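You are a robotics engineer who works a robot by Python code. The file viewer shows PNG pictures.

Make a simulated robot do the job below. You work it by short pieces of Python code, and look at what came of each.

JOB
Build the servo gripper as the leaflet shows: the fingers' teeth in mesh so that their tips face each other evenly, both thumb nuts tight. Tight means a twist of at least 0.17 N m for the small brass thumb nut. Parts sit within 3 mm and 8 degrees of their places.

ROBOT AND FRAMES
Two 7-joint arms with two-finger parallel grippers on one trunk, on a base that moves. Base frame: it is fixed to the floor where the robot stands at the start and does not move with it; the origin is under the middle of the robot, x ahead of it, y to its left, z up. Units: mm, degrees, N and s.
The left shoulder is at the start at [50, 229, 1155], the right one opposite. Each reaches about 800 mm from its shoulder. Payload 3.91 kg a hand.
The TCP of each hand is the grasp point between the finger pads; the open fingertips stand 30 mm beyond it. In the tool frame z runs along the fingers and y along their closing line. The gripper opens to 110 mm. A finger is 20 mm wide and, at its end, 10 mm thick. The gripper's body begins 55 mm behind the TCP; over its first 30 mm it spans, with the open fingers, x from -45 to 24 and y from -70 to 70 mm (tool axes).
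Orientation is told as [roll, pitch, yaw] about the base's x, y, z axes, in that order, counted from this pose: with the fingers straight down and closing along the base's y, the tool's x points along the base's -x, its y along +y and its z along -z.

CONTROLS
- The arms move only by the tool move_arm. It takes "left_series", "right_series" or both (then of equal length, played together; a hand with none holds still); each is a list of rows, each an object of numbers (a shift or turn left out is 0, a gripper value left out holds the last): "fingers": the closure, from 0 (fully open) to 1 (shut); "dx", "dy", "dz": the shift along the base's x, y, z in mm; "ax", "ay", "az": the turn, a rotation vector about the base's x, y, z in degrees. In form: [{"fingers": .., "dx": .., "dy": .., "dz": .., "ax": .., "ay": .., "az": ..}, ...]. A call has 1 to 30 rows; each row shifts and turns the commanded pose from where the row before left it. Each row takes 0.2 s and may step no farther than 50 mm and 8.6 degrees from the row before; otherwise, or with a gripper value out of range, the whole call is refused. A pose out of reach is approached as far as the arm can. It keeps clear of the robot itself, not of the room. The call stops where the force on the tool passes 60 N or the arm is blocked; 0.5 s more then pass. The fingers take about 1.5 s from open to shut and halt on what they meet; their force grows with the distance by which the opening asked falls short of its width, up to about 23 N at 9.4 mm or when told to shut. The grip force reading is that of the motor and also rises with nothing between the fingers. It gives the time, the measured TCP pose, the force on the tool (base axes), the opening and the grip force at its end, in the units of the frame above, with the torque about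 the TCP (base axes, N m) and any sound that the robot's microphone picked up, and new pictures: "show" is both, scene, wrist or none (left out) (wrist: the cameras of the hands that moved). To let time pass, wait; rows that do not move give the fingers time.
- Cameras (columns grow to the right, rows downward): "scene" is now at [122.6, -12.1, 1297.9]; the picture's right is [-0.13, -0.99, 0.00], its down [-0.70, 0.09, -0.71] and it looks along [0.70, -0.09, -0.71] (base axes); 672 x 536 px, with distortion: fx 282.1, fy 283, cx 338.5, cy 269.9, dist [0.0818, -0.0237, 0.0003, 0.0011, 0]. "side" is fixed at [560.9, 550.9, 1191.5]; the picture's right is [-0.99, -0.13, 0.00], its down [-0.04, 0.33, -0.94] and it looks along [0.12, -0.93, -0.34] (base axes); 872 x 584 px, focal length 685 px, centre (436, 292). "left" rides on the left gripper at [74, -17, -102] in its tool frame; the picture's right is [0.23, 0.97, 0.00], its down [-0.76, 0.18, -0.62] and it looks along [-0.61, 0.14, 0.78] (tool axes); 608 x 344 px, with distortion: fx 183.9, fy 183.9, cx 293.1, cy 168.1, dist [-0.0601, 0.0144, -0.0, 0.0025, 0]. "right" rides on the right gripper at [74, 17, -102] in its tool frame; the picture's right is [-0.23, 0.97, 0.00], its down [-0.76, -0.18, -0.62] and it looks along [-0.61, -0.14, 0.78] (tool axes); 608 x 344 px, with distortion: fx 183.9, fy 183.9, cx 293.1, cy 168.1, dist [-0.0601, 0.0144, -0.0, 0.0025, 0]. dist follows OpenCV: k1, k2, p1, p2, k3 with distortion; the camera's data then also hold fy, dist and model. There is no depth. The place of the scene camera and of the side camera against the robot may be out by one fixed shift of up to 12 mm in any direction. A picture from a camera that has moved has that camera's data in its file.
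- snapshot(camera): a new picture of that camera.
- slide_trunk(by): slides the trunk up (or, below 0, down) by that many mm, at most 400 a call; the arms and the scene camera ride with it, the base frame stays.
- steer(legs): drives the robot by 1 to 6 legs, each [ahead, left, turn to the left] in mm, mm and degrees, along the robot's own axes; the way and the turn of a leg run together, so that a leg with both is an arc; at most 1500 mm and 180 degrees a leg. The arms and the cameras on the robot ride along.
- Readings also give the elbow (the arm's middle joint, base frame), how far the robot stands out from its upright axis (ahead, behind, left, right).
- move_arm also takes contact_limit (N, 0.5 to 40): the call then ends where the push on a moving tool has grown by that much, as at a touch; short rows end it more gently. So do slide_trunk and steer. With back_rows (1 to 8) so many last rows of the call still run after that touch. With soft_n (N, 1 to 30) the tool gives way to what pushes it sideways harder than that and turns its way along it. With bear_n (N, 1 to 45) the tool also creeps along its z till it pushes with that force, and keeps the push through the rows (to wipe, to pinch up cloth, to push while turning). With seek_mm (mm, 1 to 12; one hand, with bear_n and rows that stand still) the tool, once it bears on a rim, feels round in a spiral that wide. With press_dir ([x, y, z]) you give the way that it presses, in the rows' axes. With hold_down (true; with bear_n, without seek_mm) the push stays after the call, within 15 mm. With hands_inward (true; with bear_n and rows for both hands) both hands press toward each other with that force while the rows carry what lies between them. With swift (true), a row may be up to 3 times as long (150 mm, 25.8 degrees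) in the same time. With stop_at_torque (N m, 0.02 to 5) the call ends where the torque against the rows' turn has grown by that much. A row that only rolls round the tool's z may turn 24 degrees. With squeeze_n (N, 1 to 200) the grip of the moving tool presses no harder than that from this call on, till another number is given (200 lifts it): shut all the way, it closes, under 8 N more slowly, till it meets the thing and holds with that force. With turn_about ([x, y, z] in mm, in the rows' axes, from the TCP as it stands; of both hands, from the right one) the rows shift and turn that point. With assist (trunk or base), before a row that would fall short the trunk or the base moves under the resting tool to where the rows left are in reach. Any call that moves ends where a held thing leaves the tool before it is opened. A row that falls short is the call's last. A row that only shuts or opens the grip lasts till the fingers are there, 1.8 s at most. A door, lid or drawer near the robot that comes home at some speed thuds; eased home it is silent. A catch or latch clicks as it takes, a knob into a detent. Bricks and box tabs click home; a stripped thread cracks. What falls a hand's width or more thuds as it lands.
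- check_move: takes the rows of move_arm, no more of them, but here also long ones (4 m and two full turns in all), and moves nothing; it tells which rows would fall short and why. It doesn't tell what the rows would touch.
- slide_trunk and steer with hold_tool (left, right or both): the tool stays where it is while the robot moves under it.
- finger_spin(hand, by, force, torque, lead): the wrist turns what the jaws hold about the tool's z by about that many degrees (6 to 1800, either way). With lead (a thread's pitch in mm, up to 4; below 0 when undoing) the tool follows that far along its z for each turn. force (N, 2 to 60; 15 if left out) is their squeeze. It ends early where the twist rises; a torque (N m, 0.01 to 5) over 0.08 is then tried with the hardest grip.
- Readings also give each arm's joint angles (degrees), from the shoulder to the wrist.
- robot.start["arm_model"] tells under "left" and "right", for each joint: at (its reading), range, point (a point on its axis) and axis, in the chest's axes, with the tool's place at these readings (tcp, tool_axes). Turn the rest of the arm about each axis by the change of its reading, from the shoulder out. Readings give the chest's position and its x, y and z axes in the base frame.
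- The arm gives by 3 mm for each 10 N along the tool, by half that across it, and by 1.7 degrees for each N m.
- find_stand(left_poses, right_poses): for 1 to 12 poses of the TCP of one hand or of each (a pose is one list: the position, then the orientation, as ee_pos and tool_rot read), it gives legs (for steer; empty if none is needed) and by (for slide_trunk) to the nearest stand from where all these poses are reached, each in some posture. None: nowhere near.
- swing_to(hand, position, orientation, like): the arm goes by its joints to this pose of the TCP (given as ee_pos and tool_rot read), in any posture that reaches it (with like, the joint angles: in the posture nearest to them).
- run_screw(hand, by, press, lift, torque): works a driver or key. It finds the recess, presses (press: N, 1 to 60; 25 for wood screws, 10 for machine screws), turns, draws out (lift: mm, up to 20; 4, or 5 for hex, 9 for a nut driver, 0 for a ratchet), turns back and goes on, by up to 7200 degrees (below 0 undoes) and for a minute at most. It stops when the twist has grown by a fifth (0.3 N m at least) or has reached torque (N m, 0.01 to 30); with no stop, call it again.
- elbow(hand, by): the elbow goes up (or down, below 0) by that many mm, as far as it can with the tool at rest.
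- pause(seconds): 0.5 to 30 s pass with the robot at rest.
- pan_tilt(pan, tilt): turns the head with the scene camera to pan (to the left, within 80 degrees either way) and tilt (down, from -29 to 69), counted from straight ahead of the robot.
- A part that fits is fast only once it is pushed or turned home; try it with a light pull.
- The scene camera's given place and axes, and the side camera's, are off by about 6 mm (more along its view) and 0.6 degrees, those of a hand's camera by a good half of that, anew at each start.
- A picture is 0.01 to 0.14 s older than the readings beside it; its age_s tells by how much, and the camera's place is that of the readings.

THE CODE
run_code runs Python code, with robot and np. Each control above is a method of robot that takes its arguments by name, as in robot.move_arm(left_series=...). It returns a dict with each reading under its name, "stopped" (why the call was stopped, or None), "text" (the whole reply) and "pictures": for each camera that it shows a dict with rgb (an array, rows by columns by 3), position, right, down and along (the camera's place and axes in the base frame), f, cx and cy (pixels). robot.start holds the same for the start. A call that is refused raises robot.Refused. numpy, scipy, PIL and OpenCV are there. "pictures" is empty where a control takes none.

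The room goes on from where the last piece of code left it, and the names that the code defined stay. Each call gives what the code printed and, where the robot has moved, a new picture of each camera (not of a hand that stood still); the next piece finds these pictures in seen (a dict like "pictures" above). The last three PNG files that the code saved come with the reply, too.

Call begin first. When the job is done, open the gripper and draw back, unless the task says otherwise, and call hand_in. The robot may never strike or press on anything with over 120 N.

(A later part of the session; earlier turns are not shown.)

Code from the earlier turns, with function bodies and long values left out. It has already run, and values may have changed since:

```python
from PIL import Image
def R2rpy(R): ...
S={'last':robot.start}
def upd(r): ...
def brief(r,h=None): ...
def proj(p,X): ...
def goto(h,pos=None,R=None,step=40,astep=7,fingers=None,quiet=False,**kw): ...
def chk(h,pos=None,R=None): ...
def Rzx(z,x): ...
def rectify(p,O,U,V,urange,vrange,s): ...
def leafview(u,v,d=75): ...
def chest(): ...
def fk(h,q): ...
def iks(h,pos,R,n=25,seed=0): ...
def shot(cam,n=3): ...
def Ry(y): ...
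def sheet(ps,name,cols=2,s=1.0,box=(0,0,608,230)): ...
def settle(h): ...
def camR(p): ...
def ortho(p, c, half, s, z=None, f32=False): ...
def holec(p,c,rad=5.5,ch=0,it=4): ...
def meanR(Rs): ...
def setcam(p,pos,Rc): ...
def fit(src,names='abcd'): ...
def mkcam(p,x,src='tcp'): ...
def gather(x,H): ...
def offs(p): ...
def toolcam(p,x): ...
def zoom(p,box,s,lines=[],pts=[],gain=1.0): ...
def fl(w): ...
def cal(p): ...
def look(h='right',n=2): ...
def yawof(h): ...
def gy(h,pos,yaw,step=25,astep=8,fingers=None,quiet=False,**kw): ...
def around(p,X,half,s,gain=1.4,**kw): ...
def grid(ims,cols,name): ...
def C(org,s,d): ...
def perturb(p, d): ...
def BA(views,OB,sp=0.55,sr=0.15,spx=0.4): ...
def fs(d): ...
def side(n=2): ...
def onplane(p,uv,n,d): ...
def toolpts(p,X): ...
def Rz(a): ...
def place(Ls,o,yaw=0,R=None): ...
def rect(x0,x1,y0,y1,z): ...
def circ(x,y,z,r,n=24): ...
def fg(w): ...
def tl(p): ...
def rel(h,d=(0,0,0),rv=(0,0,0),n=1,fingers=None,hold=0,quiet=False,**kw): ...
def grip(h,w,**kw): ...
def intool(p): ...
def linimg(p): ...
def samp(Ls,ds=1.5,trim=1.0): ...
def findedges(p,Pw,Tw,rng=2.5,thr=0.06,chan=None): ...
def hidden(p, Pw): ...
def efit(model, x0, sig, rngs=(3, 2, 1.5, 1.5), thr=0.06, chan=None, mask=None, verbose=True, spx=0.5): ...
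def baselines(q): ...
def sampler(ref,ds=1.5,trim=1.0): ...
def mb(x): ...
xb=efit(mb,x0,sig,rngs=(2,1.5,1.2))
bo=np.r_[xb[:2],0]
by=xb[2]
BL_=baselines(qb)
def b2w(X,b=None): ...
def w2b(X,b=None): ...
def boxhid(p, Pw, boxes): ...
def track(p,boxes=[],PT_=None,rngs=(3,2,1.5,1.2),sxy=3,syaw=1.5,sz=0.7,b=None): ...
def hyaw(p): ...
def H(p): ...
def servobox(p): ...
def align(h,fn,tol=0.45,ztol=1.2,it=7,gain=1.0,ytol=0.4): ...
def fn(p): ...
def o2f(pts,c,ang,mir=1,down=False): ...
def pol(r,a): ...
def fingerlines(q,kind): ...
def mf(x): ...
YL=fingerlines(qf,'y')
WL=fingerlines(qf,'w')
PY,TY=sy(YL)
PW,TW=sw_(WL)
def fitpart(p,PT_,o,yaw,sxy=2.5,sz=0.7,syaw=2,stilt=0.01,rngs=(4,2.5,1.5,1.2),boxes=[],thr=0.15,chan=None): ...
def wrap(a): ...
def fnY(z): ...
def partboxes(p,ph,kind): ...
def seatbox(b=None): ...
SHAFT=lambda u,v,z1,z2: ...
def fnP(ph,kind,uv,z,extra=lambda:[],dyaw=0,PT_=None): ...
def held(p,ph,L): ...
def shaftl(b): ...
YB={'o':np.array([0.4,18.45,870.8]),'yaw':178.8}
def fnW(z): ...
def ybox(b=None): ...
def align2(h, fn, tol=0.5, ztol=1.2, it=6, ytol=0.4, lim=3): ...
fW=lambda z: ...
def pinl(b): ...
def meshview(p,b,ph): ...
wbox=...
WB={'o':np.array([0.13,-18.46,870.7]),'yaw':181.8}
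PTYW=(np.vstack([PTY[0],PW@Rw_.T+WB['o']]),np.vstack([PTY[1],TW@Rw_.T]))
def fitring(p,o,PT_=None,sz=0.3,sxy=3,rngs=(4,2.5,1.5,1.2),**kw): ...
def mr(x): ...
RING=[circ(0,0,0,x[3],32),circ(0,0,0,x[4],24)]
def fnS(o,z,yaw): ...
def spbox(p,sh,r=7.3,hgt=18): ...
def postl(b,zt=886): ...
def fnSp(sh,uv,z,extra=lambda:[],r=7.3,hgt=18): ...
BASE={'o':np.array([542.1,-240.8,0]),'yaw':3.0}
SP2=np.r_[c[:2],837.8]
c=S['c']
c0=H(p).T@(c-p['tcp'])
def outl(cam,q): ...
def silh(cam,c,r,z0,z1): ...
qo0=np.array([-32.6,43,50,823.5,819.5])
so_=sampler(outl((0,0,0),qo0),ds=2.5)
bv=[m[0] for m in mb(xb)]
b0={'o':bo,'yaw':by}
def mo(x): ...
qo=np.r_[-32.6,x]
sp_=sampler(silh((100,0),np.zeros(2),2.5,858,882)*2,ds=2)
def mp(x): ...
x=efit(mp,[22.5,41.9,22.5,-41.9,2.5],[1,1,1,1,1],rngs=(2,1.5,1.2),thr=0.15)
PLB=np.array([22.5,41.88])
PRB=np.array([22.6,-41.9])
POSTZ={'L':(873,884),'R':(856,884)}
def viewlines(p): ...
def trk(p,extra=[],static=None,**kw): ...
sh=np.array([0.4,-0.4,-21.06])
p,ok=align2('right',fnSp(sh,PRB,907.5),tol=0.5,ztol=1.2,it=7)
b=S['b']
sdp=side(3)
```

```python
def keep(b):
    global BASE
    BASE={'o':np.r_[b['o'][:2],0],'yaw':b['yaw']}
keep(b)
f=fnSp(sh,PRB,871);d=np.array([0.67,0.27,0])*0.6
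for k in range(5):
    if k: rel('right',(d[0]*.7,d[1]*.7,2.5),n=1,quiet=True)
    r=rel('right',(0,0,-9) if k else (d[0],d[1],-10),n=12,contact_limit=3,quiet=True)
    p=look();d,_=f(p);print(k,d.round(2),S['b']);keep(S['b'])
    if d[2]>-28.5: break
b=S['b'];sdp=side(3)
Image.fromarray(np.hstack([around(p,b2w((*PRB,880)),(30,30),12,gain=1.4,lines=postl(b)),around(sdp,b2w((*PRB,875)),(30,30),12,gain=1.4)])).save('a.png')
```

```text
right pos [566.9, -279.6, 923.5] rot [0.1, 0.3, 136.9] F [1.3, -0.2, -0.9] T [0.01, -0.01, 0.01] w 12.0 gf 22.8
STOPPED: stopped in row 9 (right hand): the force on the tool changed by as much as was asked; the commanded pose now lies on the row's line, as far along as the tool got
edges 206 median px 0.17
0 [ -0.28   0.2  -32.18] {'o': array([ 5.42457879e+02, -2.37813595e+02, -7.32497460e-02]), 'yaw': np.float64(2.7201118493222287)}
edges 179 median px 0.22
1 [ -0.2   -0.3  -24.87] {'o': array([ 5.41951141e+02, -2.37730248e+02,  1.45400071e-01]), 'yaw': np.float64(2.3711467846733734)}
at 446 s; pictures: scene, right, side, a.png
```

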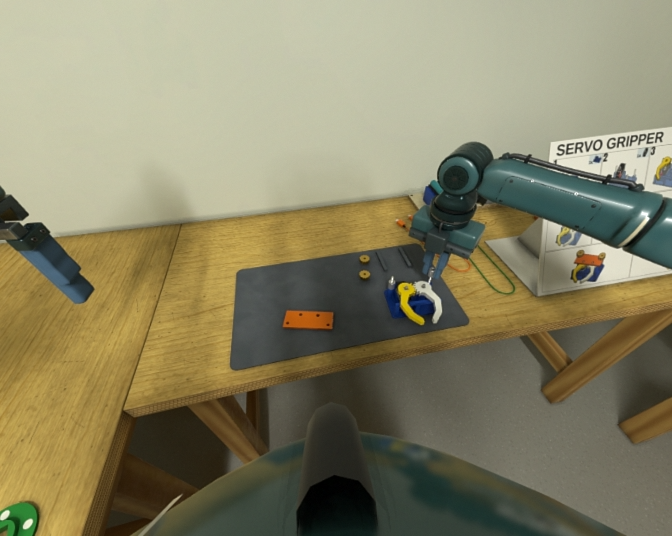

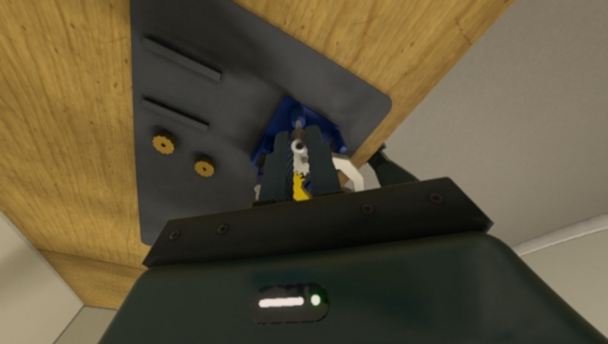

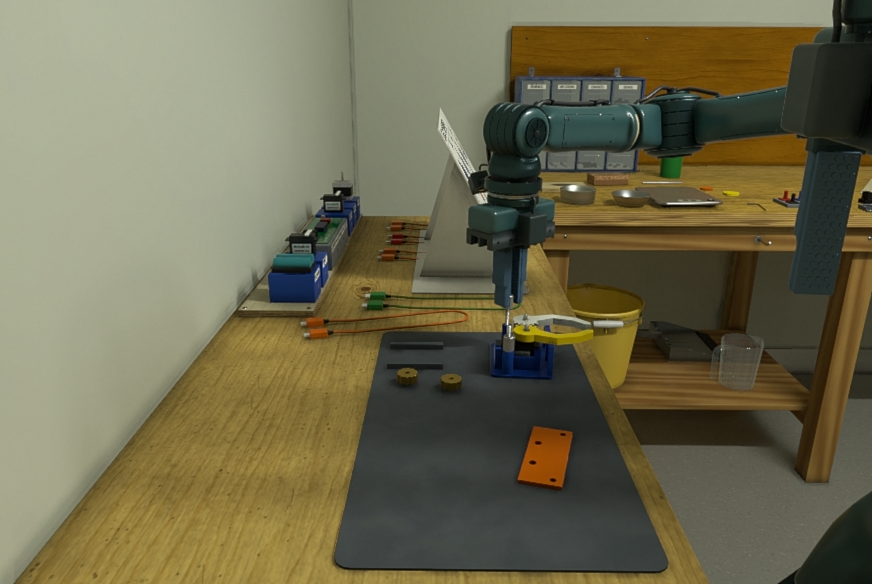

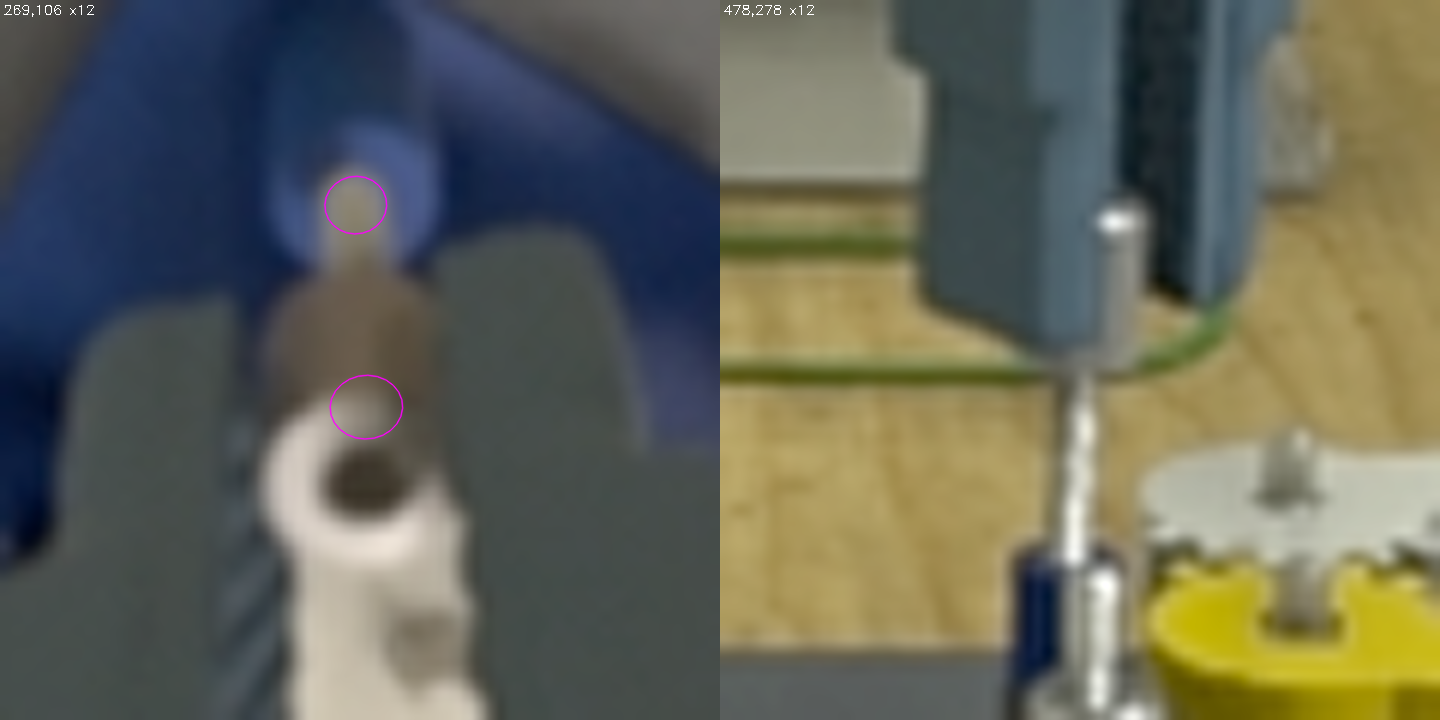

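```python
for k in range(4):
    r=rel('right',(d[0]*.5,d[1]*.5,max(d[2]-3,-12)),n=10,contact_limit=3,quiet=True)
    p=look();d,_=f(p);print(k,d.round(2),S['b']);keep(S['b'])
    if r['stopped'] or d[2]>-0.6: break
if d[2]>-2.5:
    grip('right',19)
    rel('right',(0,0,35),n=10,contact_limit=2.5)
    rel('right',(0,0,10),n=2,fingers=0)
    POSTZ['R']=(873,884)
    gy('right',(535,-240,935),183)
    p=look(n=3);b=trk(p,rngs=(4,2.5,1.5,1.2));print(b);keep(b)
    y=fitpart(p,(PY,TY),b2w(YB['o'],b),b['yaw']+179,sz=1.,stilt=2);print('yellow in base',w2b(y['o'],b).round(2),round(y['yaw']-b['yaw']-180,2),y['tilt'].round(2))
    y=fitpart(p,(PW,TW),b2w(WB['o'],b),b['yaw']+181.8,sz=1.,stilt=2);print('white in base',w2b(y['o'],b).round(2),round(y['yaw']-b['yaw']-180,2),y['tilt'].round(2))
sdp=side(3)
Image.fromarray(np.hstack([around(p,b2w((-15,0,870)),(75,60),6,gain=1.3),around(sdp,b2w((0,0,860)),(50,60),6,gain=1.4)])).save('a.png')
```

```text
edges 141 median px 0.24
0 [ -0.54  -0.06 -13.36] {'o': array([ 5.41168679e+02, -2.37172144e+02,  1.10208685e-01]), 'yaw': np.float64(2.324193811594918)}
edges 129 median px 0.25
1 [-0.01  0.44 -0.87] {'o': array([ 5.41782032e+02, -2.37553840e+02, -1.74415044e-02]), 'yaw': np.float64(1.9414682609986864)}
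right pos [566.2, -278.7, 893.5] rot [0.1, 0.3, 136.9] F [0.2, -0.9, -0.1] T [-0.02, 0.03, -0.01] w 12.0 gf 22.3
STOPPED: stopped in row 5 (right hand): the force on the tool changed by as much as was asked; the commanded pose now lies on the row's line, as far along as the tool got
edges 129 median px 0.28
2 [-0.06  0.51 -1.01] {'o': array([ 5.41695263e+02, -2.37377557e+02, -1.51776717e-01]), 'yaw': np.float64(1.962556622649427)}
right pos [566.1, -278.7, 893.5] rot [0.1, 0.3, 136.9] F [0.2, 0.4, 0.5] T [0.02, -0.01, -0.01] w 19.1 gf 0.0
right pos [565.8, -278.1, 927.0] rot [0.1, 0.3, 136.9] F [0.7, -0.3, 0.4] T [-0.02, 0.02, 0.01] w 19.1 gf 0.1
right pos [566.2, -279.3, 939.2] rot [0.1, -0.2, 136.9] F [0.3, -0.5, 0.2] T [-0.04, 0.0, -0.01] w 109.9 gf 0.1
right pos [535.1, -239.7, 933.8] rot [0.2, 0.0, -177.0] F [-0.1, 0.7, 0.4] T [0.0, 0.0, 0.02] w 109.9 gf 0.0
edges 530 median px 0.18
{'o': array([ 5.42334381e+02, -2.39408149e+02,  4.04437775e-01]), 'yaw': np.float64(2.046443522641776)}
edges 157 median px 0.09
yellow in base [9.000e-02 1.837e+01 8.707e+02] -1.36 [-0.15 -0.01]
edges 171 median px 0.09
white in base [ 3.7000e-01 -1.8380e+01  8.7068e+02] 1.76 [-0.15  0.2 ]
at 460 s; pictures: scene, right, side, a.png
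```

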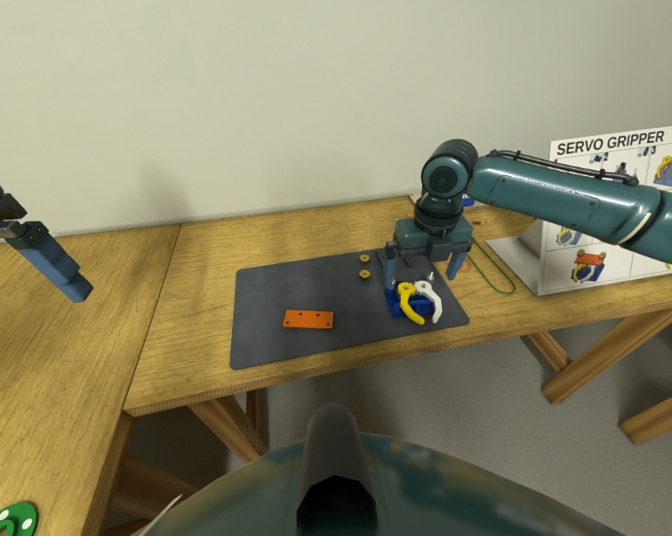

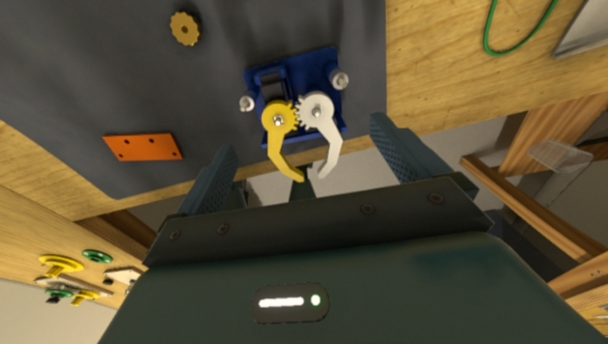

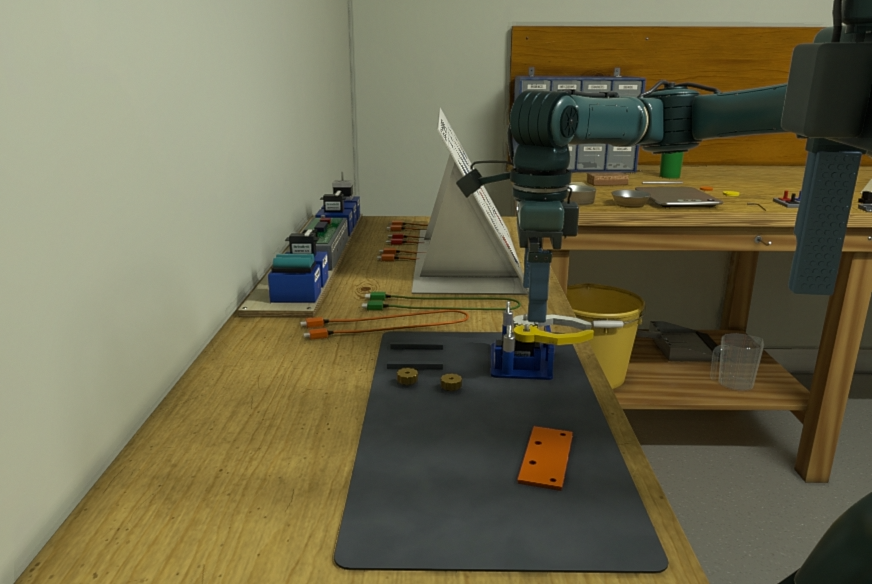

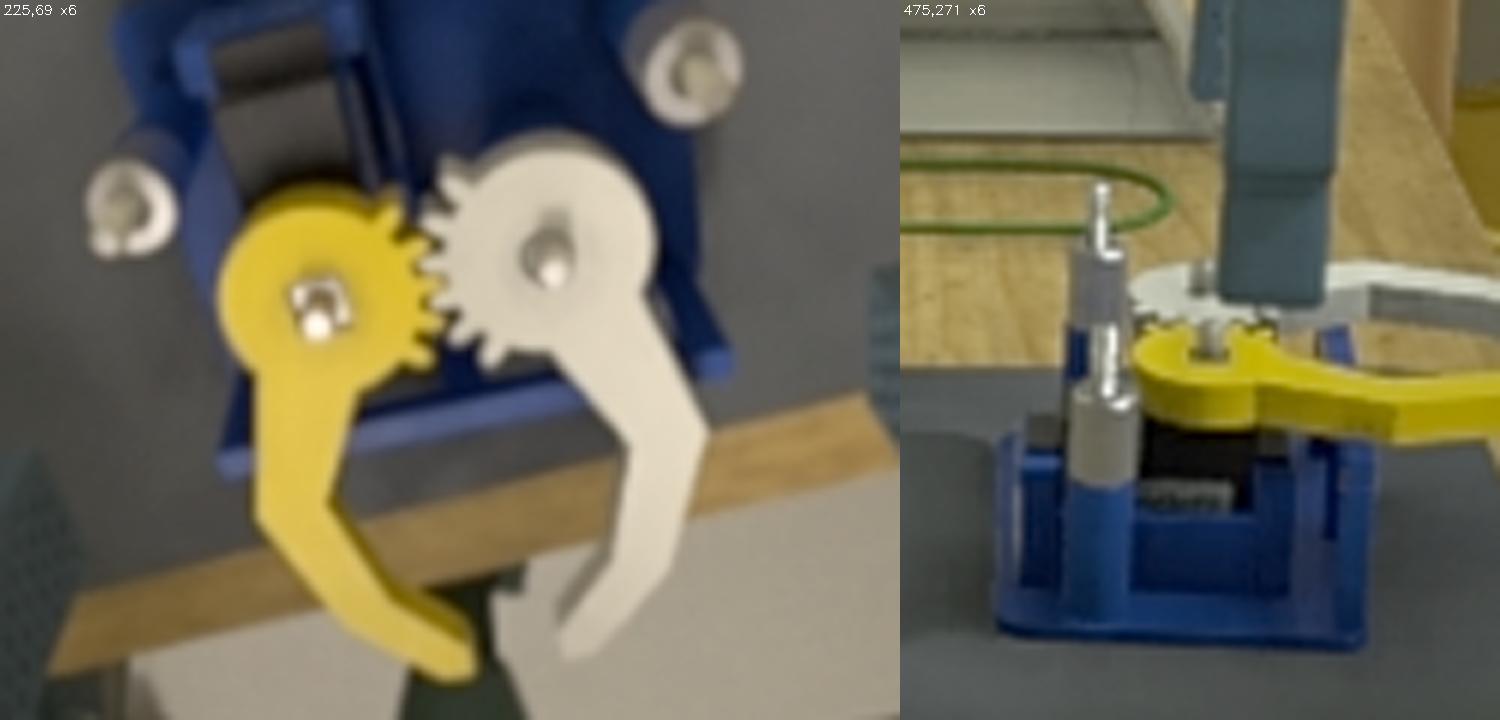

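```python
def platelines(q):
    u0,u1,vw,hu,hv,sv,r1,r2=q
    return [rect(u0,u1,-vw,vw,0),circ(hu,hv,0,r1),circ(hu,-hv,0,r1),circ(0,sv,0,r2),circ(0,-sv,0,r2)]
qp0=np.array([-10,32,51,22.5,41.9,18.4,3,3.5]);spl=sampler(platelines(qp0),ds=2)
Q=[]
gy('right',(530,-100,940),120)
gy('right',(515,-25,885),171);Q.append(look(n=3))
gy('right',(520,-15,885),81);Q.append(look(n=3))
gy('right',(525,-22,885),-9);Q.append(look(n=3))
for p in Q: linimg(p)
def mq(x): 
    A=spl(place(platelines(x[4:12]),x[:3],x[3]));return [(perturb(p,x[12+6*k:18+6*k]),*A) for k,p in enumerate(Q)]
x=efit(mq,np.r_[530.7,-22.5,824.5,171,qp0,np.zeros(18)],np.r_[2,2,1.5,2,np.full(8,1.0),np.tile([.55,.55,.55,.15,.15,.15],3)],rngs=(4,2.5,1.5,1.2),thr=0.15)
print(x[:12].round(2),x[12:].reshape(-1,6).round(2));qp=x[4:12];PLL=platelines(qp);PP={'o':x[:3].copy(),'yaw':x[3]};PTP=spl(PLL)
grid([around(m[0],PP['o'],(80,50),6,gain=1.1,lines=place(PLL,PP['o'],PP['yaw'])) for m in mq(x)[::2]],1,'a.png')
```

```text
right pos [533.8, -103.8, 938.8] rot [-0.3, 0.3, 120.0] F [0.7, -0.4, 0.3] T [0.04, 0.01, 0.02] w 109.9 gf 0.2
right pos [510.7, -20.0, 884.6] rot [0.1, 0.1, 171.3] F [0.0, -0.6, 0.2] T [0.01, 0.0, 0.02] w 109.9 gf 0.0
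right pos [520.1, -16.4, 886.3] rot [0.1, 0.0, 81.1] F [-0.6, -0.2, -0.4] T [0.0, -0.02, -0.03] w 109.9 gf 0.0
right pos [523.9, -22.6, 884.6] rot [0.1, -0.1, -9.2] F [0.1, -0.4, -1.3] T [-0.01, 0.0, -0.02] w 109.9 gf 0.1
edges 708 median px 0.09
[531.44 -22.65 824.78 170.98  -9.01  31.51  49.86  22.49  41.92  18.44
   3.23   3.87] [[ 0.01 -0.38  0.33 -0.03  0.02 -0.  ]
 [-0.22 -0.17 -0.23 -0.01  0.02 -0.01]
 [ 0.15  0.56 -0.13  0.04  0.    0.  ]]
at 471 s; pictures: scene, right, side, a.png
```

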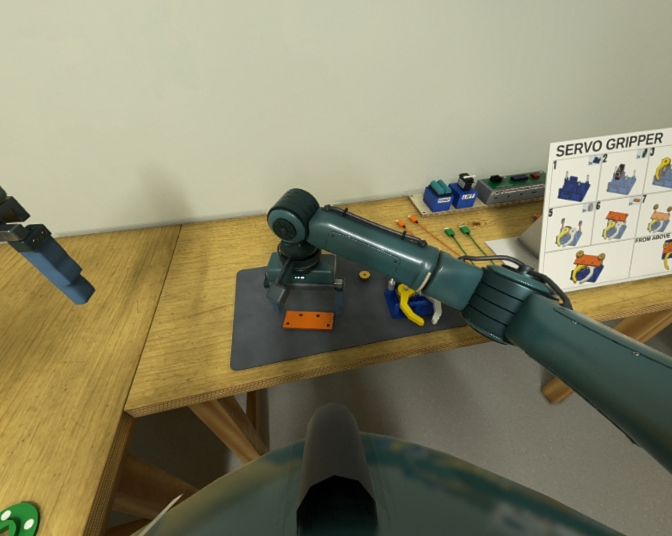

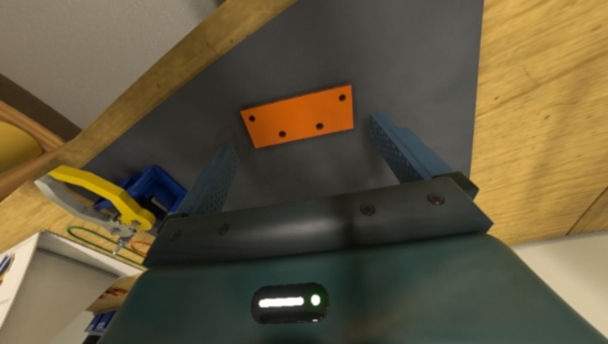

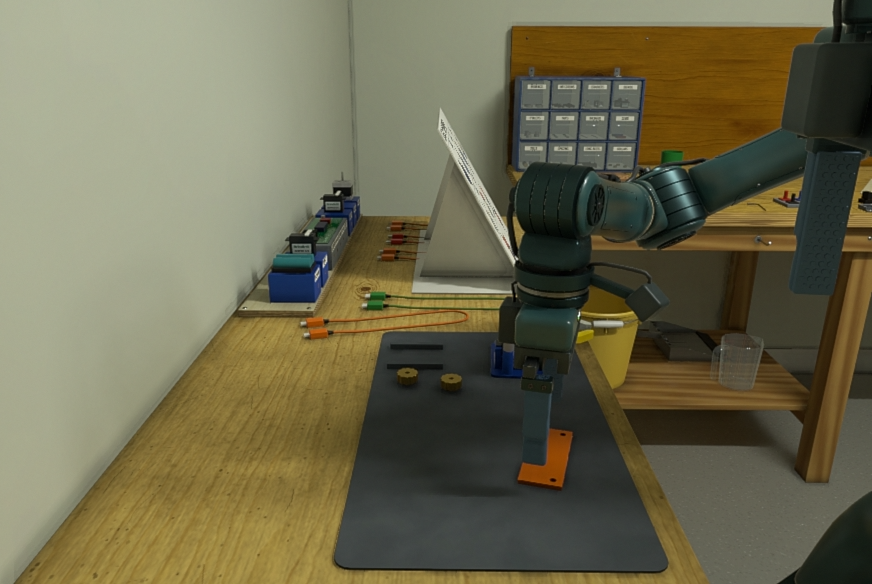

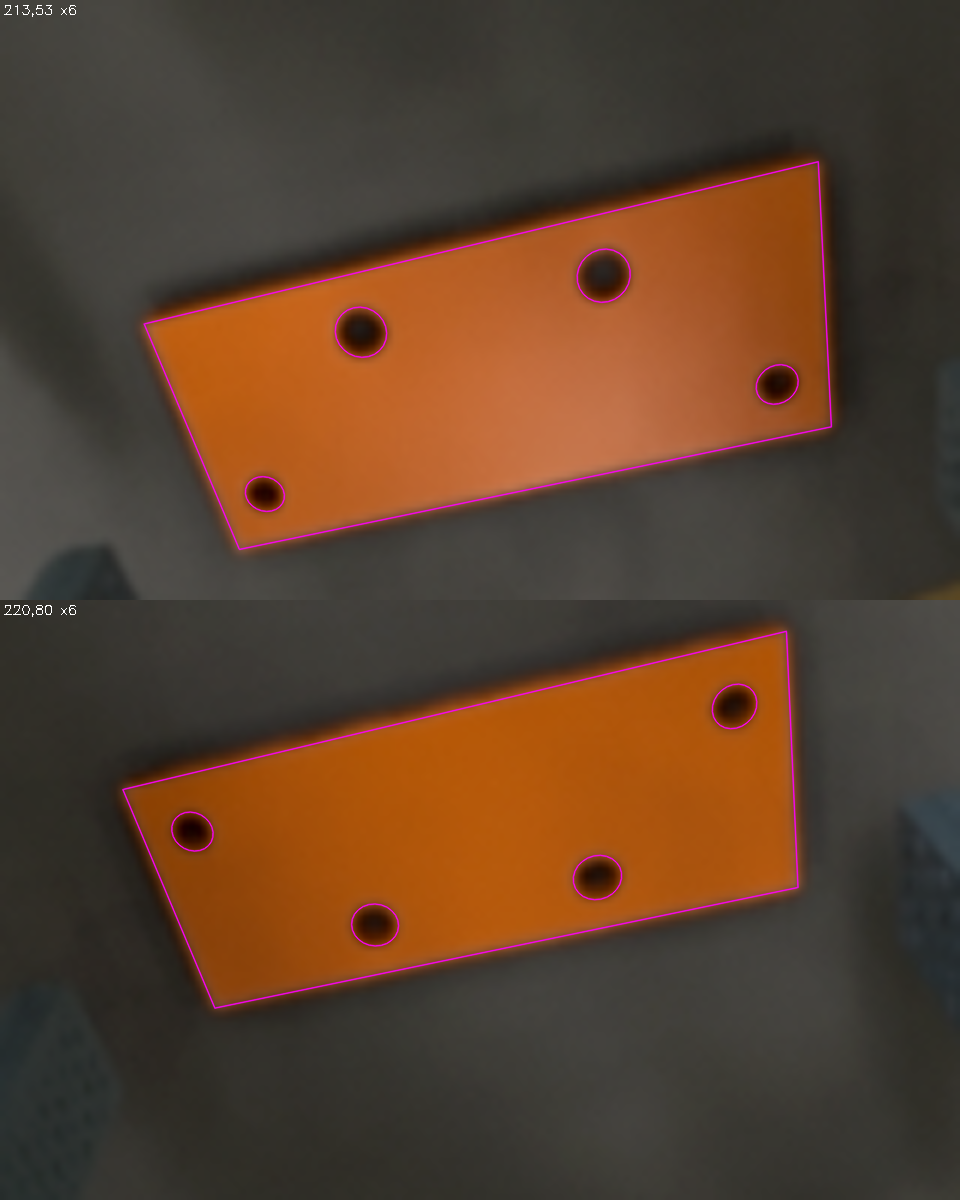

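```python
print(S['last']['right_elbow'],S['last']['right_joint angles'])
r=upd(robot.elbow(hand='right',by=90));print(r['right_elbow'],r['right_joint angles'],r['stopped'])
GP=np.array([18.5,0,0])
def fnPl(z):
    def fn(p):
        y=fitpart(p,PTP,PP['o'],PP['yaw'],sz=1.0);S['y']=y
        g=y['o']+Rz(y['yaw'])@GP+[0,0,z]
        return g-p['tcp'],wrap(y['yaw']-180-hyaw(p))
    return fn
p,ok=align2('right',fnPl(40),tol=1.2,ztol=2,it=4)
p,ok=align2('right',fnPl(31),tol=1.0,ztol=1.2,it=4)
r=rel('right',(0,0,-6),n=8,contact_limit=2.5)
p=look(n=3);d,dy=fnPl(31)(p);y=S['y'];print(d,dy,'plate in hand',H(p).T@(y['o']-p['tcp']),R2rpy(p['R']));brief(S['last'],'right')
sdp=side(3)
Image.fromarray(np.hstack([around(p,y['o'],(100,60),5,gain=1.3,lines=place(PLL,y['o'],y['yaw'])),around(sdp,y['o']+[0,30,0],(50,60),5,gain=1.4)])).save('a.png')
```

```text
[387.5, -284.1, 1015.8] [61.4, 2.8, -66.2, 78.6, 56.6, -103.3, 74.4]
[415.2, -304.9, 1105.3] [80.4, 6.4, -92.7, 78.5, 81.1, -84.4, 81.6] None
edges 236 median px 0.1
0 need [-11.52   2.62 -19.89  -0.03] tcp [524.9 -23.  883.9]
edges 236 median px 0.1
1 need [ 0.08 -1.01 -0.19 -0.08] tcp [514.6 -20.2 865.4]
edges 236 median px 0.09
0 need [-0.01 -0.94 -9.27 -0.1 ] tcp [514.7 -20.2 865.5]
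edges 236 median px 0.1
1 need [-1.95  0.37 -0.4  -0.13] tcp [515.8 -21.1 857. ]
edges 236 median px 0.1
2 need [ 0.68 -0.06  0.46 -0.09] tcp [513.4 -20.3 857. ]
right pos [512.2, -19.6, 852.8] rot [0.0, -0.2, -9.0] F [-0.5, -0.3, -0.3] T [0.0, 0.0, 0.03] w 109.9 gf 0.0
STOPPED: stopped in row 6 (right hand): the force on the tool changed by as much as was asked; the commanded pose now lies on the row's line, as far along as the tool got
edges 236 median px 0.09
[ 1.30156358 -0.19242818  3.49131109] -0.07308912244528187 plate in hand [ 1.97161680e+01 -2.15695031e-03 -2.75800594e+01] [-0.01563934 -0.20687822 -9.01585057]
right pos [512.3, -19.6, 852.8] rot [0.0, -0.2, -9.0] F [1.5, -0.7, 0.3] T [-0.02, 0.0, 0.02] w 109.9 gf 0.1
at 481 s; pictures: scene, right, side, a.png
```

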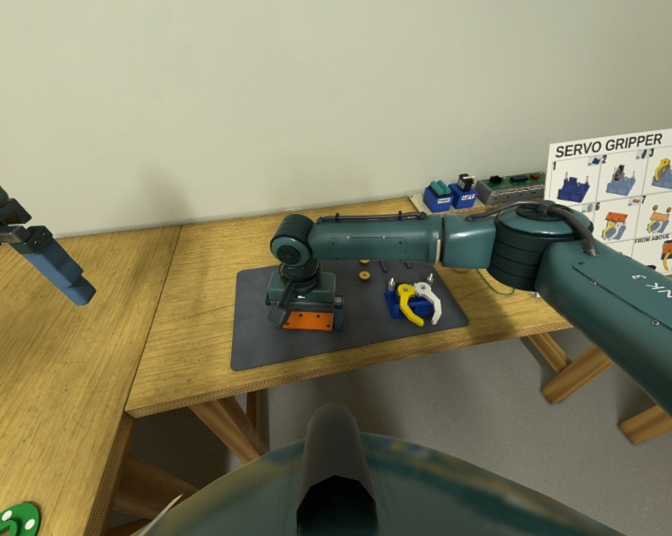

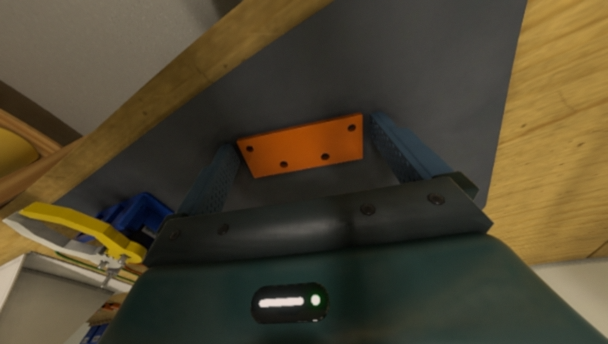

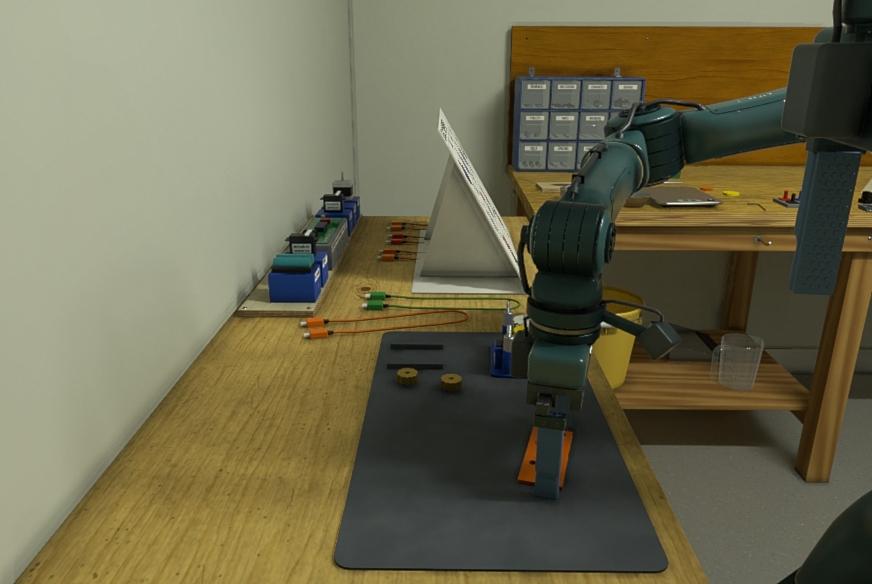

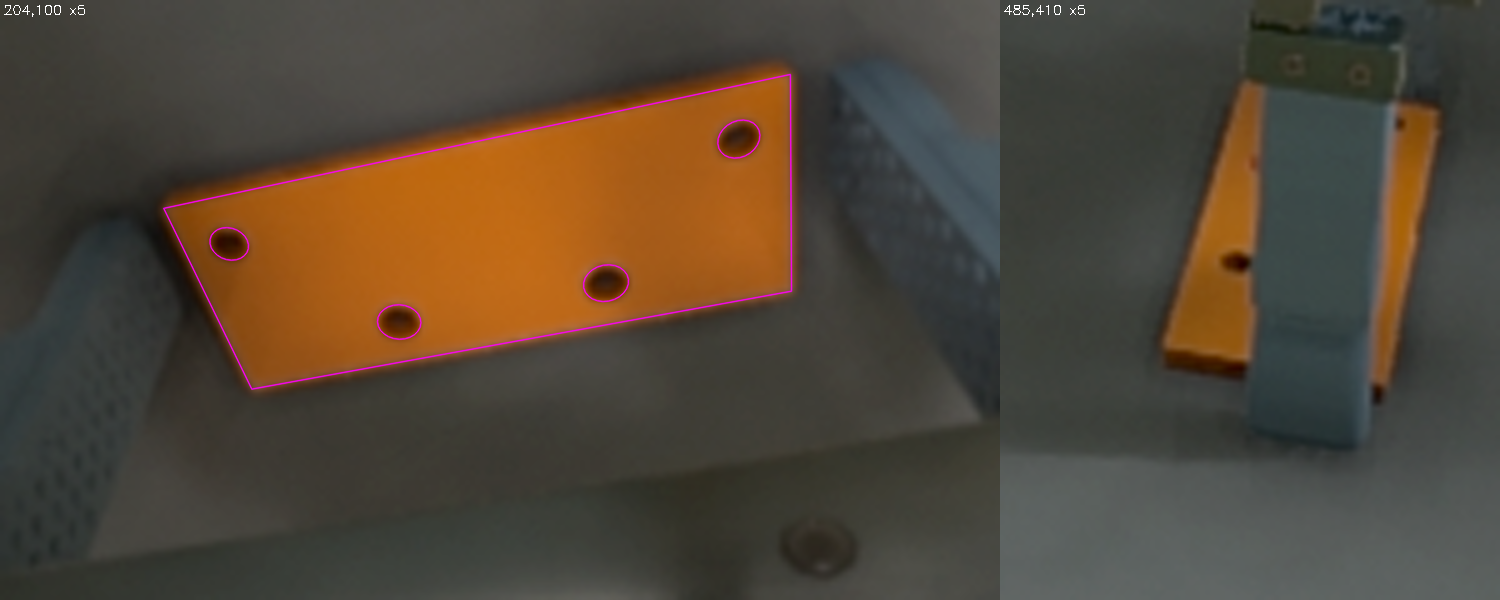

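```python
r=upd(robot.move_arm(right_series=[{}]*3,bear_n=1.5));brief(r,'right')
grip('right',102)
grip('right',0,squeeze_n=200)
p=look(n=3);ph=fitpart(intool(p),PTP,(19.7,0,-27.6),180,sz=0.5,stilt=2);print(ph['o'],ph['yaw'],ph['tilt'])
rel('right',(0,0,6),n=4)
p=look(n=3);ph=fitpart(intool(p),PTP,ph['o'],180,sz=0.5,stilt=2);print(ph['o'],ph['yaw'],ph['tilt']);brief(S['last'],'right')
sdp=side(3)
Image.fromarray(np.hstack([around(intool(p),ph['o'],(100,60),5,gain=1.3,lines=place(PLL,ph['o'],R=ph['R'])),around(sdp,y['o']+[0,30,0],(50,60),5,gain=1.4)])).save('a.png')
```

```text
right pos [512.4, -19.5, 852.8] rot [0.0, -0.2, -9.0] F [0.4, 0.8, 3.1] T [-0.04, 0.03, 0.0] w 109.9 gf 0.2
right pos [512.4, -19.5, 852.8] rot [0.0, -0.2, -9.0] F [-0.1, -0.1, 2.7] T [0.13, 0.0, -0.01] w 101.9 gf 0.1
right pos [512.4, -19.5, 852.8] rot [0.0, -0.2, -9.0] F [-0.7, -0.3, 2.3] T [-0.04, -0.02, 0.02] w 97.1 gf 22.4
edges 212 median px 0.1
[ 19.62449419  -0.23831928 -27.5177366 ] 179.95547376422738 [ 0.01564469 -0.08402206]
right pos [512.2, -18.1, 859.0] rot [0.0, -0.2, -9.0] F [0.3, -0.3, -0.3] T [-0.01, 0.01, -0.02] w 97.1 gf 23.2
edges 211 median px 0.1
[ 19.56402688  -0.23934586 -27.46888741] 179.9336868035008 [ 0.02339007 -0.22048247]
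right pos [512.3, -18.0, 858.9] rot [0.0, -0.2, -9.0] F [0.1, -0.1, -0.9] T [0.01, 0.02, 0.0] w 97.1 gf 22.8
at 485 s; pictures: scene, right, side, a.png
```

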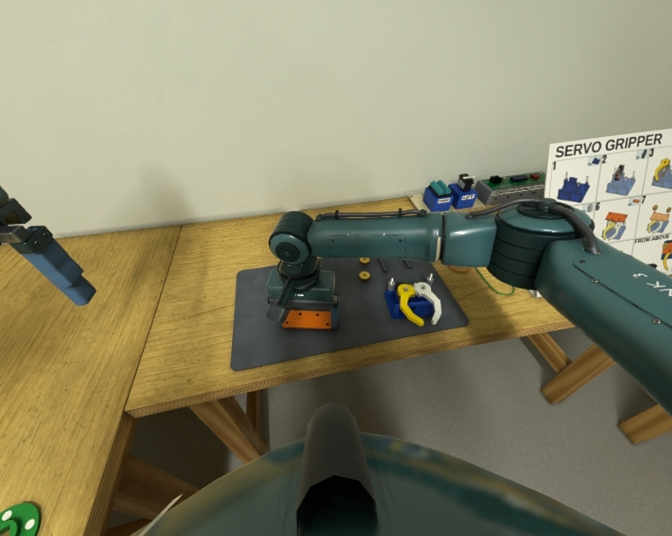

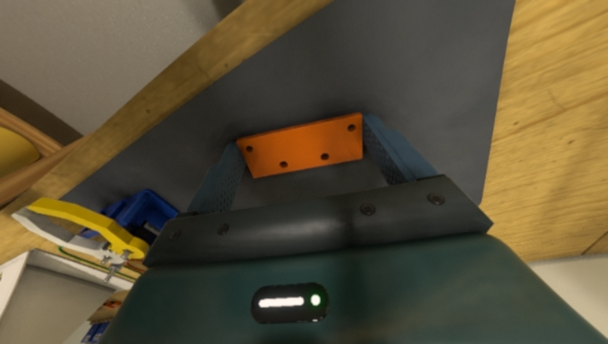

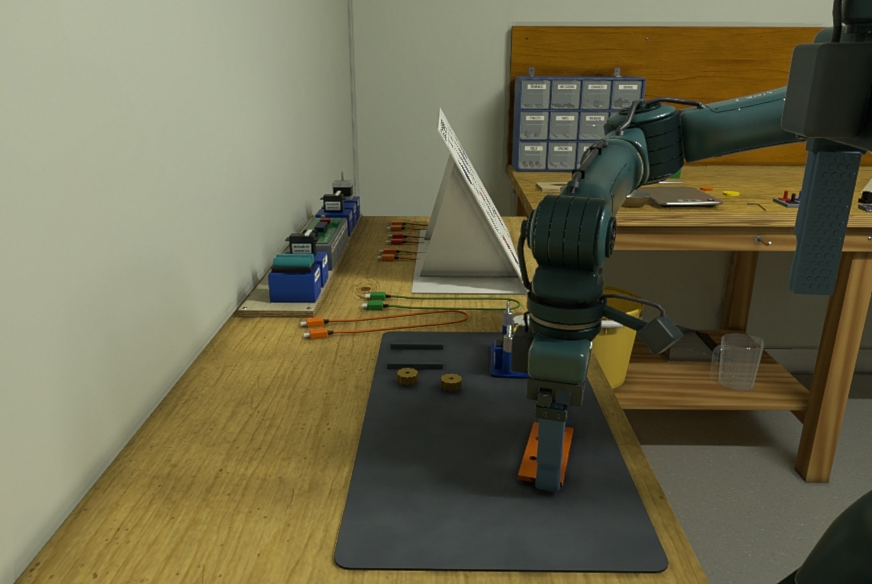

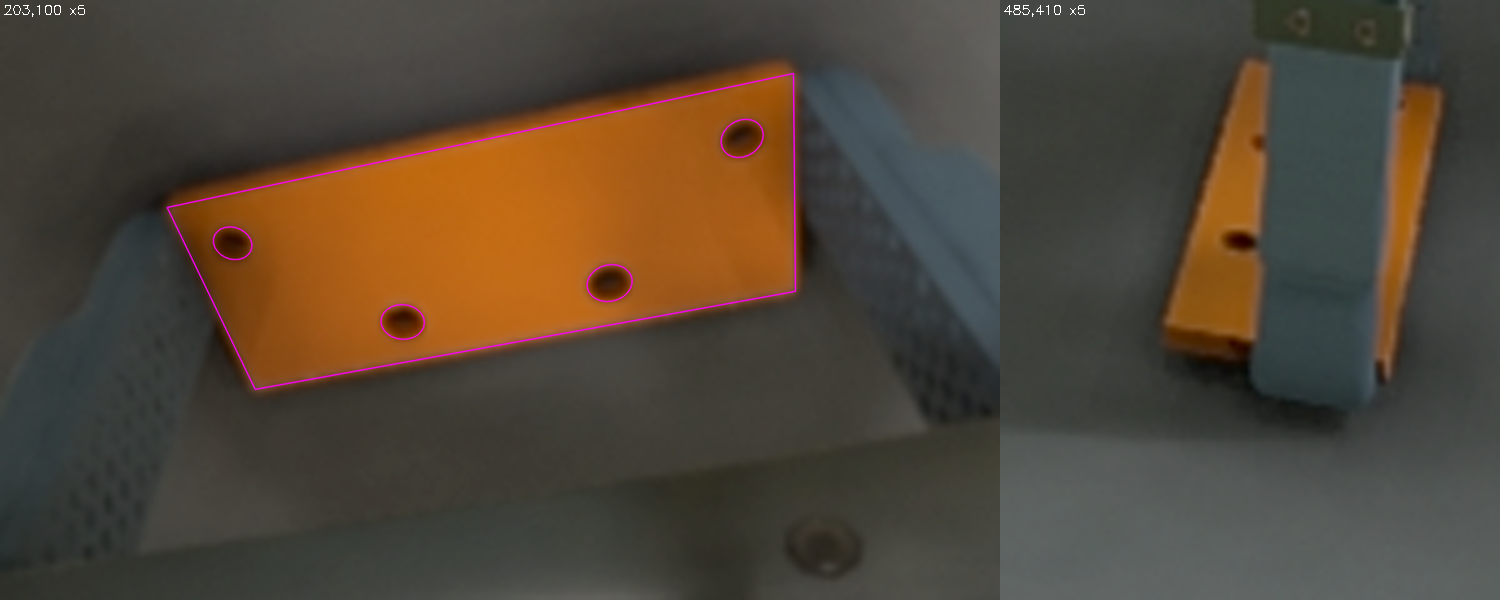

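```python
rel('right',(0,0,25),n=4)
gy('right',(525,-40,890),90,step=10,astep=6)
gy('right',(545,-70,890),182,step=10,astep=6)
p=look(n=2);ph=fitpart(intool(p),PTP,ph['o'],180,sz=0.5,stilt=2);print(ph['o'],ph['yaw'],ph['tilt'])
hy=BASE['yaw']+180;t=b2w((0,0,0))-Rz(hy)@ph['o']
gy('right',(550,-90,940),hy,step=12)
r=gy('right',(t[0],t[1],938),hy,step=12);print(r['right_joint angles'],r['right_elbow'])
def plbox(p,ph): return [(p['tcp']+H(p)@ph['o'],H(p)@ph['R'],(-10,-51,-5),(32.5,51,0.5))]
SPL=[circ(*PLB,871.3,6.54,32),circ(*PRB,871.3,6.54,32)]
p=look(n=3);ph=fitpart(intool(p),PTP,ph['o'],180,sz=0.3,stilt=1);print(ph['o'],ph['yaw'],ph['tilt'])
b=trk(p,plbox(p,ph),rngs=(4,2.5,1.5,1.2));print(b);keep(b)
Image.fromarray(around(p,b2w((0,0,870)),(100,70),6,gain=1.3,lines=place(BL_+SPL+sum(viewlines(p),[])+place(YL,YB['o'],YB['yaw'])+place(WL,WB['o'],WB['yaw']),b['o'],b['yaw']))).save('a.png')
```

```text
right pos [512.2, -18.7, 883.1] rot [0.0, -0.2, -9.0] F [0.6, 0.2, 0.2] T [0.01, 0.01, 0.01] w 97.1 gf 22.9
right pos [525.9, -41.0, 889.3] rot [-0.1, 0.1, 89.6] F [0.2, 0.2, 0.0] T [-0.01, -0.01, -0.03] w 97.1 gf 22.9
right pos [544.8, -70.7, 889.8] rot [0.1, 0.0, -177.9] F [-0.2, -0.3, -0.2] T [-0.05, -0.02, 0.0] w 97.1 gf 22.7
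edges 177 median px 0.11
[ 19.80802982  -0.28154192 -27.60323129] 180.13439420316743 [0.19936819 0.66554489]
right pos [551.6, -88.6, 940.1] rot [-0.1, 0.0, -178.2] F [0.3, 0.0, -1.7] T [-0.02, -0.04, -0.01] w 97.1 gf 22.5
right pos [560.9, -241.6, 937.2] rot [-0.1, 0.1, -177.6] F [0.8, 0.4, -0.5] T [0.0, 0.03, -0.05] w 97.1 gf 23.0
[89.6, 39.3, -93.9, 91.9, 89.6, -85.7, -129.9] [361.4, -467.2, 1146.9]
edges 200 median px 0.11
[ 19.93782529  -0.31994054 -27.66226301] 180.04942259653347 [0.14357477 0.60053237]
edges 258 median px 0.19
{'o': array([ 5.42212137e+02, -2.39107900e+02, -8.92963469e-02]), 'yaw': np.float64(1.8891922628062492)}
at 499 s; pictures: scene, right, side, a.png
```

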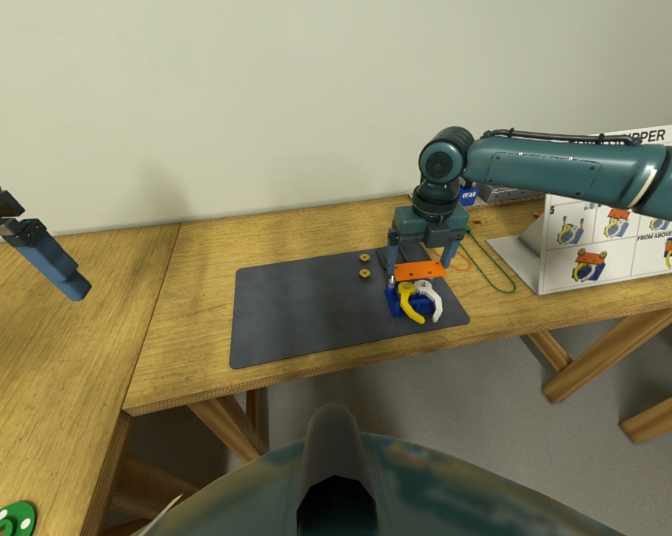

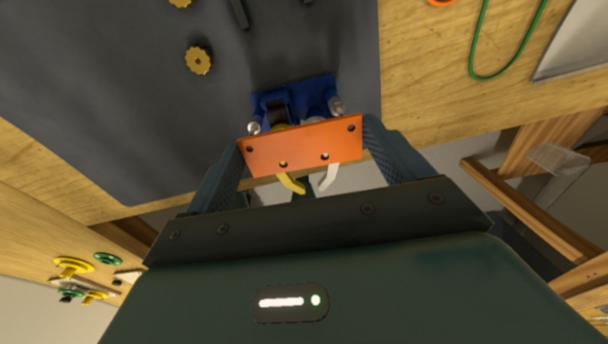

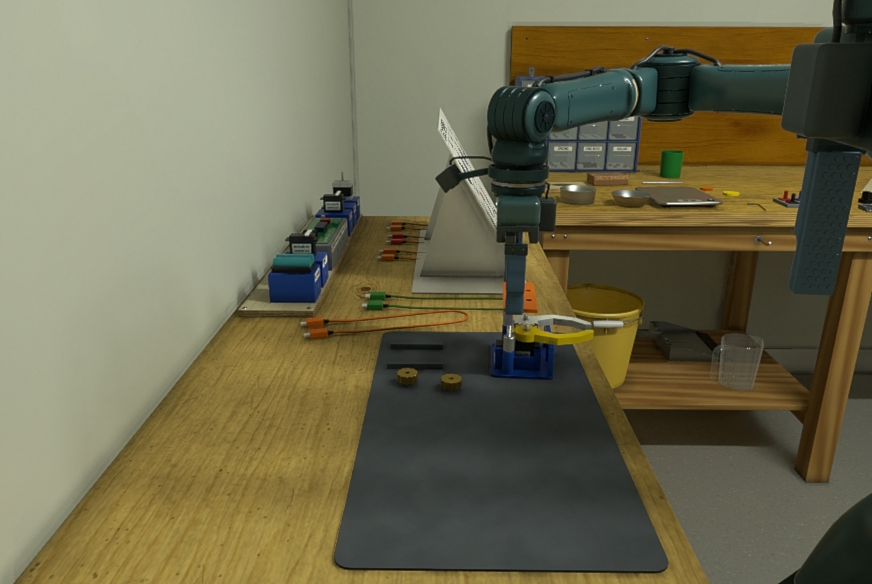

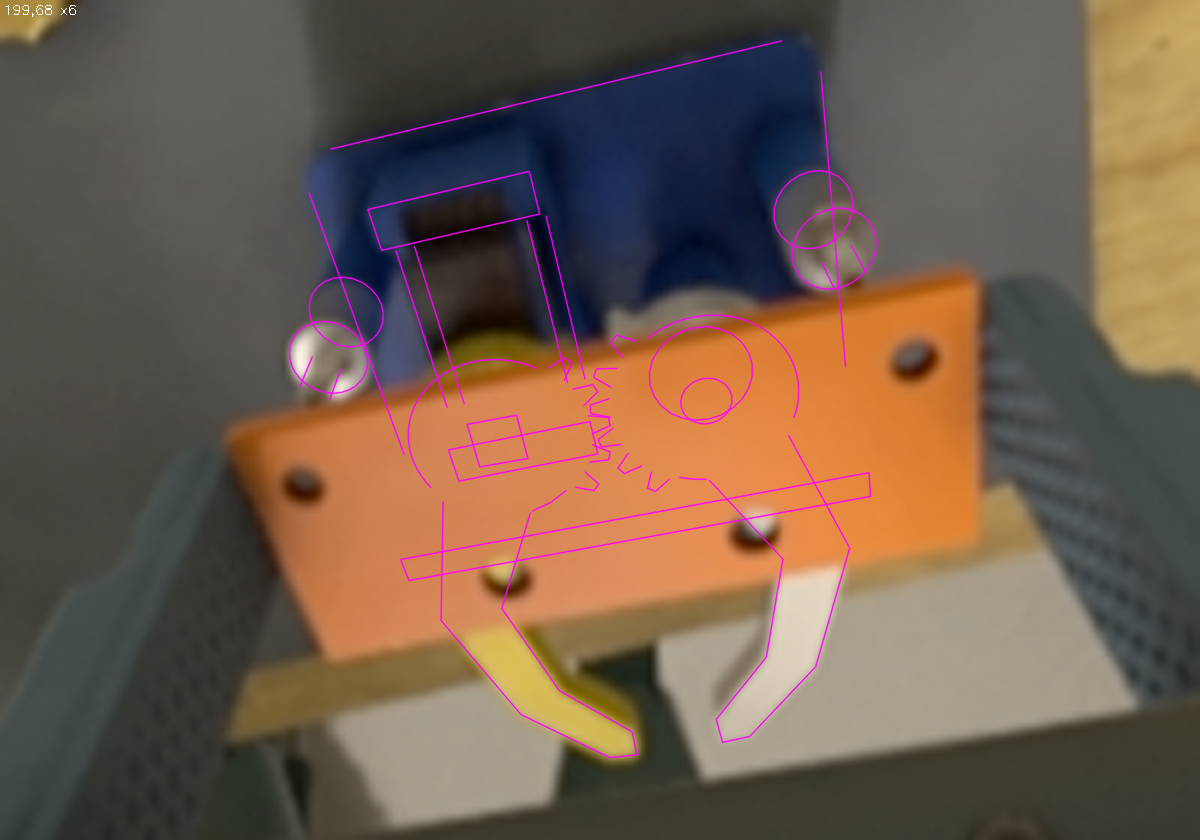

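```python
def fnPlate(z):
    def fn(p):
        b=trk(p,plbox(p,ph));S['b']=b;keep(b)
        mid=p['tcp']+H(p)@(ph['o']+ph['R']@[22.5,0,0])
        return b2w((22.55,0,z),b)-mid,wrap(b['yaw']-ph['yaw']-hyaw(p))
    return fn
p,ok=align2('right',fnPlate(899),tol=1.3,ztol=2,it=3)
p,ok=align2('right',fnPlate(892.5),tol=0.5,ztol=1.2,it=7,ytol=0.25);b=S['b'];print(b,R2rpy(p['R']))
sdp=side(3)
def plview(p,b):
    return np.hstack([around(p,b2w((10,0,880)),(80,50),6,gain=1.2,lines=place([circ(*PLB,886,2.5),circ(*PRB,886,2.5)]+SPL,b['o'],b['yaw'])),around(sdp,b2w((10,20,875)),(40,50),6,gain=1.4)])
Image.fromarray(plview(p,b)).save('a.png')
```

```text
edges 256 median px 0.19
0 need [  1.06   2.73 -11.11  -0.66] tcp [ 561.1 -241.6  937.4]
edges 180 median px 0.16
1 need [-0.34 -1.29  0.19 -0.09] tcp [ 560.9 -237.8  926.8]
edges 188 median px 0.12
2 need [-1.43 -0.01  0.22  0.02] tcp [ 561.7 -238.6  926.4]
edges 185 median px 0.16
0 need [-1.44 -0.02 -6.31  0.05] tcp [ 561.7 -238.6  926.4]
edges 189 median px 0.18
1 need [ 0.18 -0.37  0.29 -0.01] tcp [ 560.6 -238.2  919.3]
{'o': array([ 5.40855144e+02, -2.38847752e+02, -3.31601774e-01]), 'yaw': np.float64(1.9476592370529437)} [-1.17980823e-01  9.56844363e-02 -1.78088320e+02]
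at 504 s; pictures: scene, right, side, a.png
```

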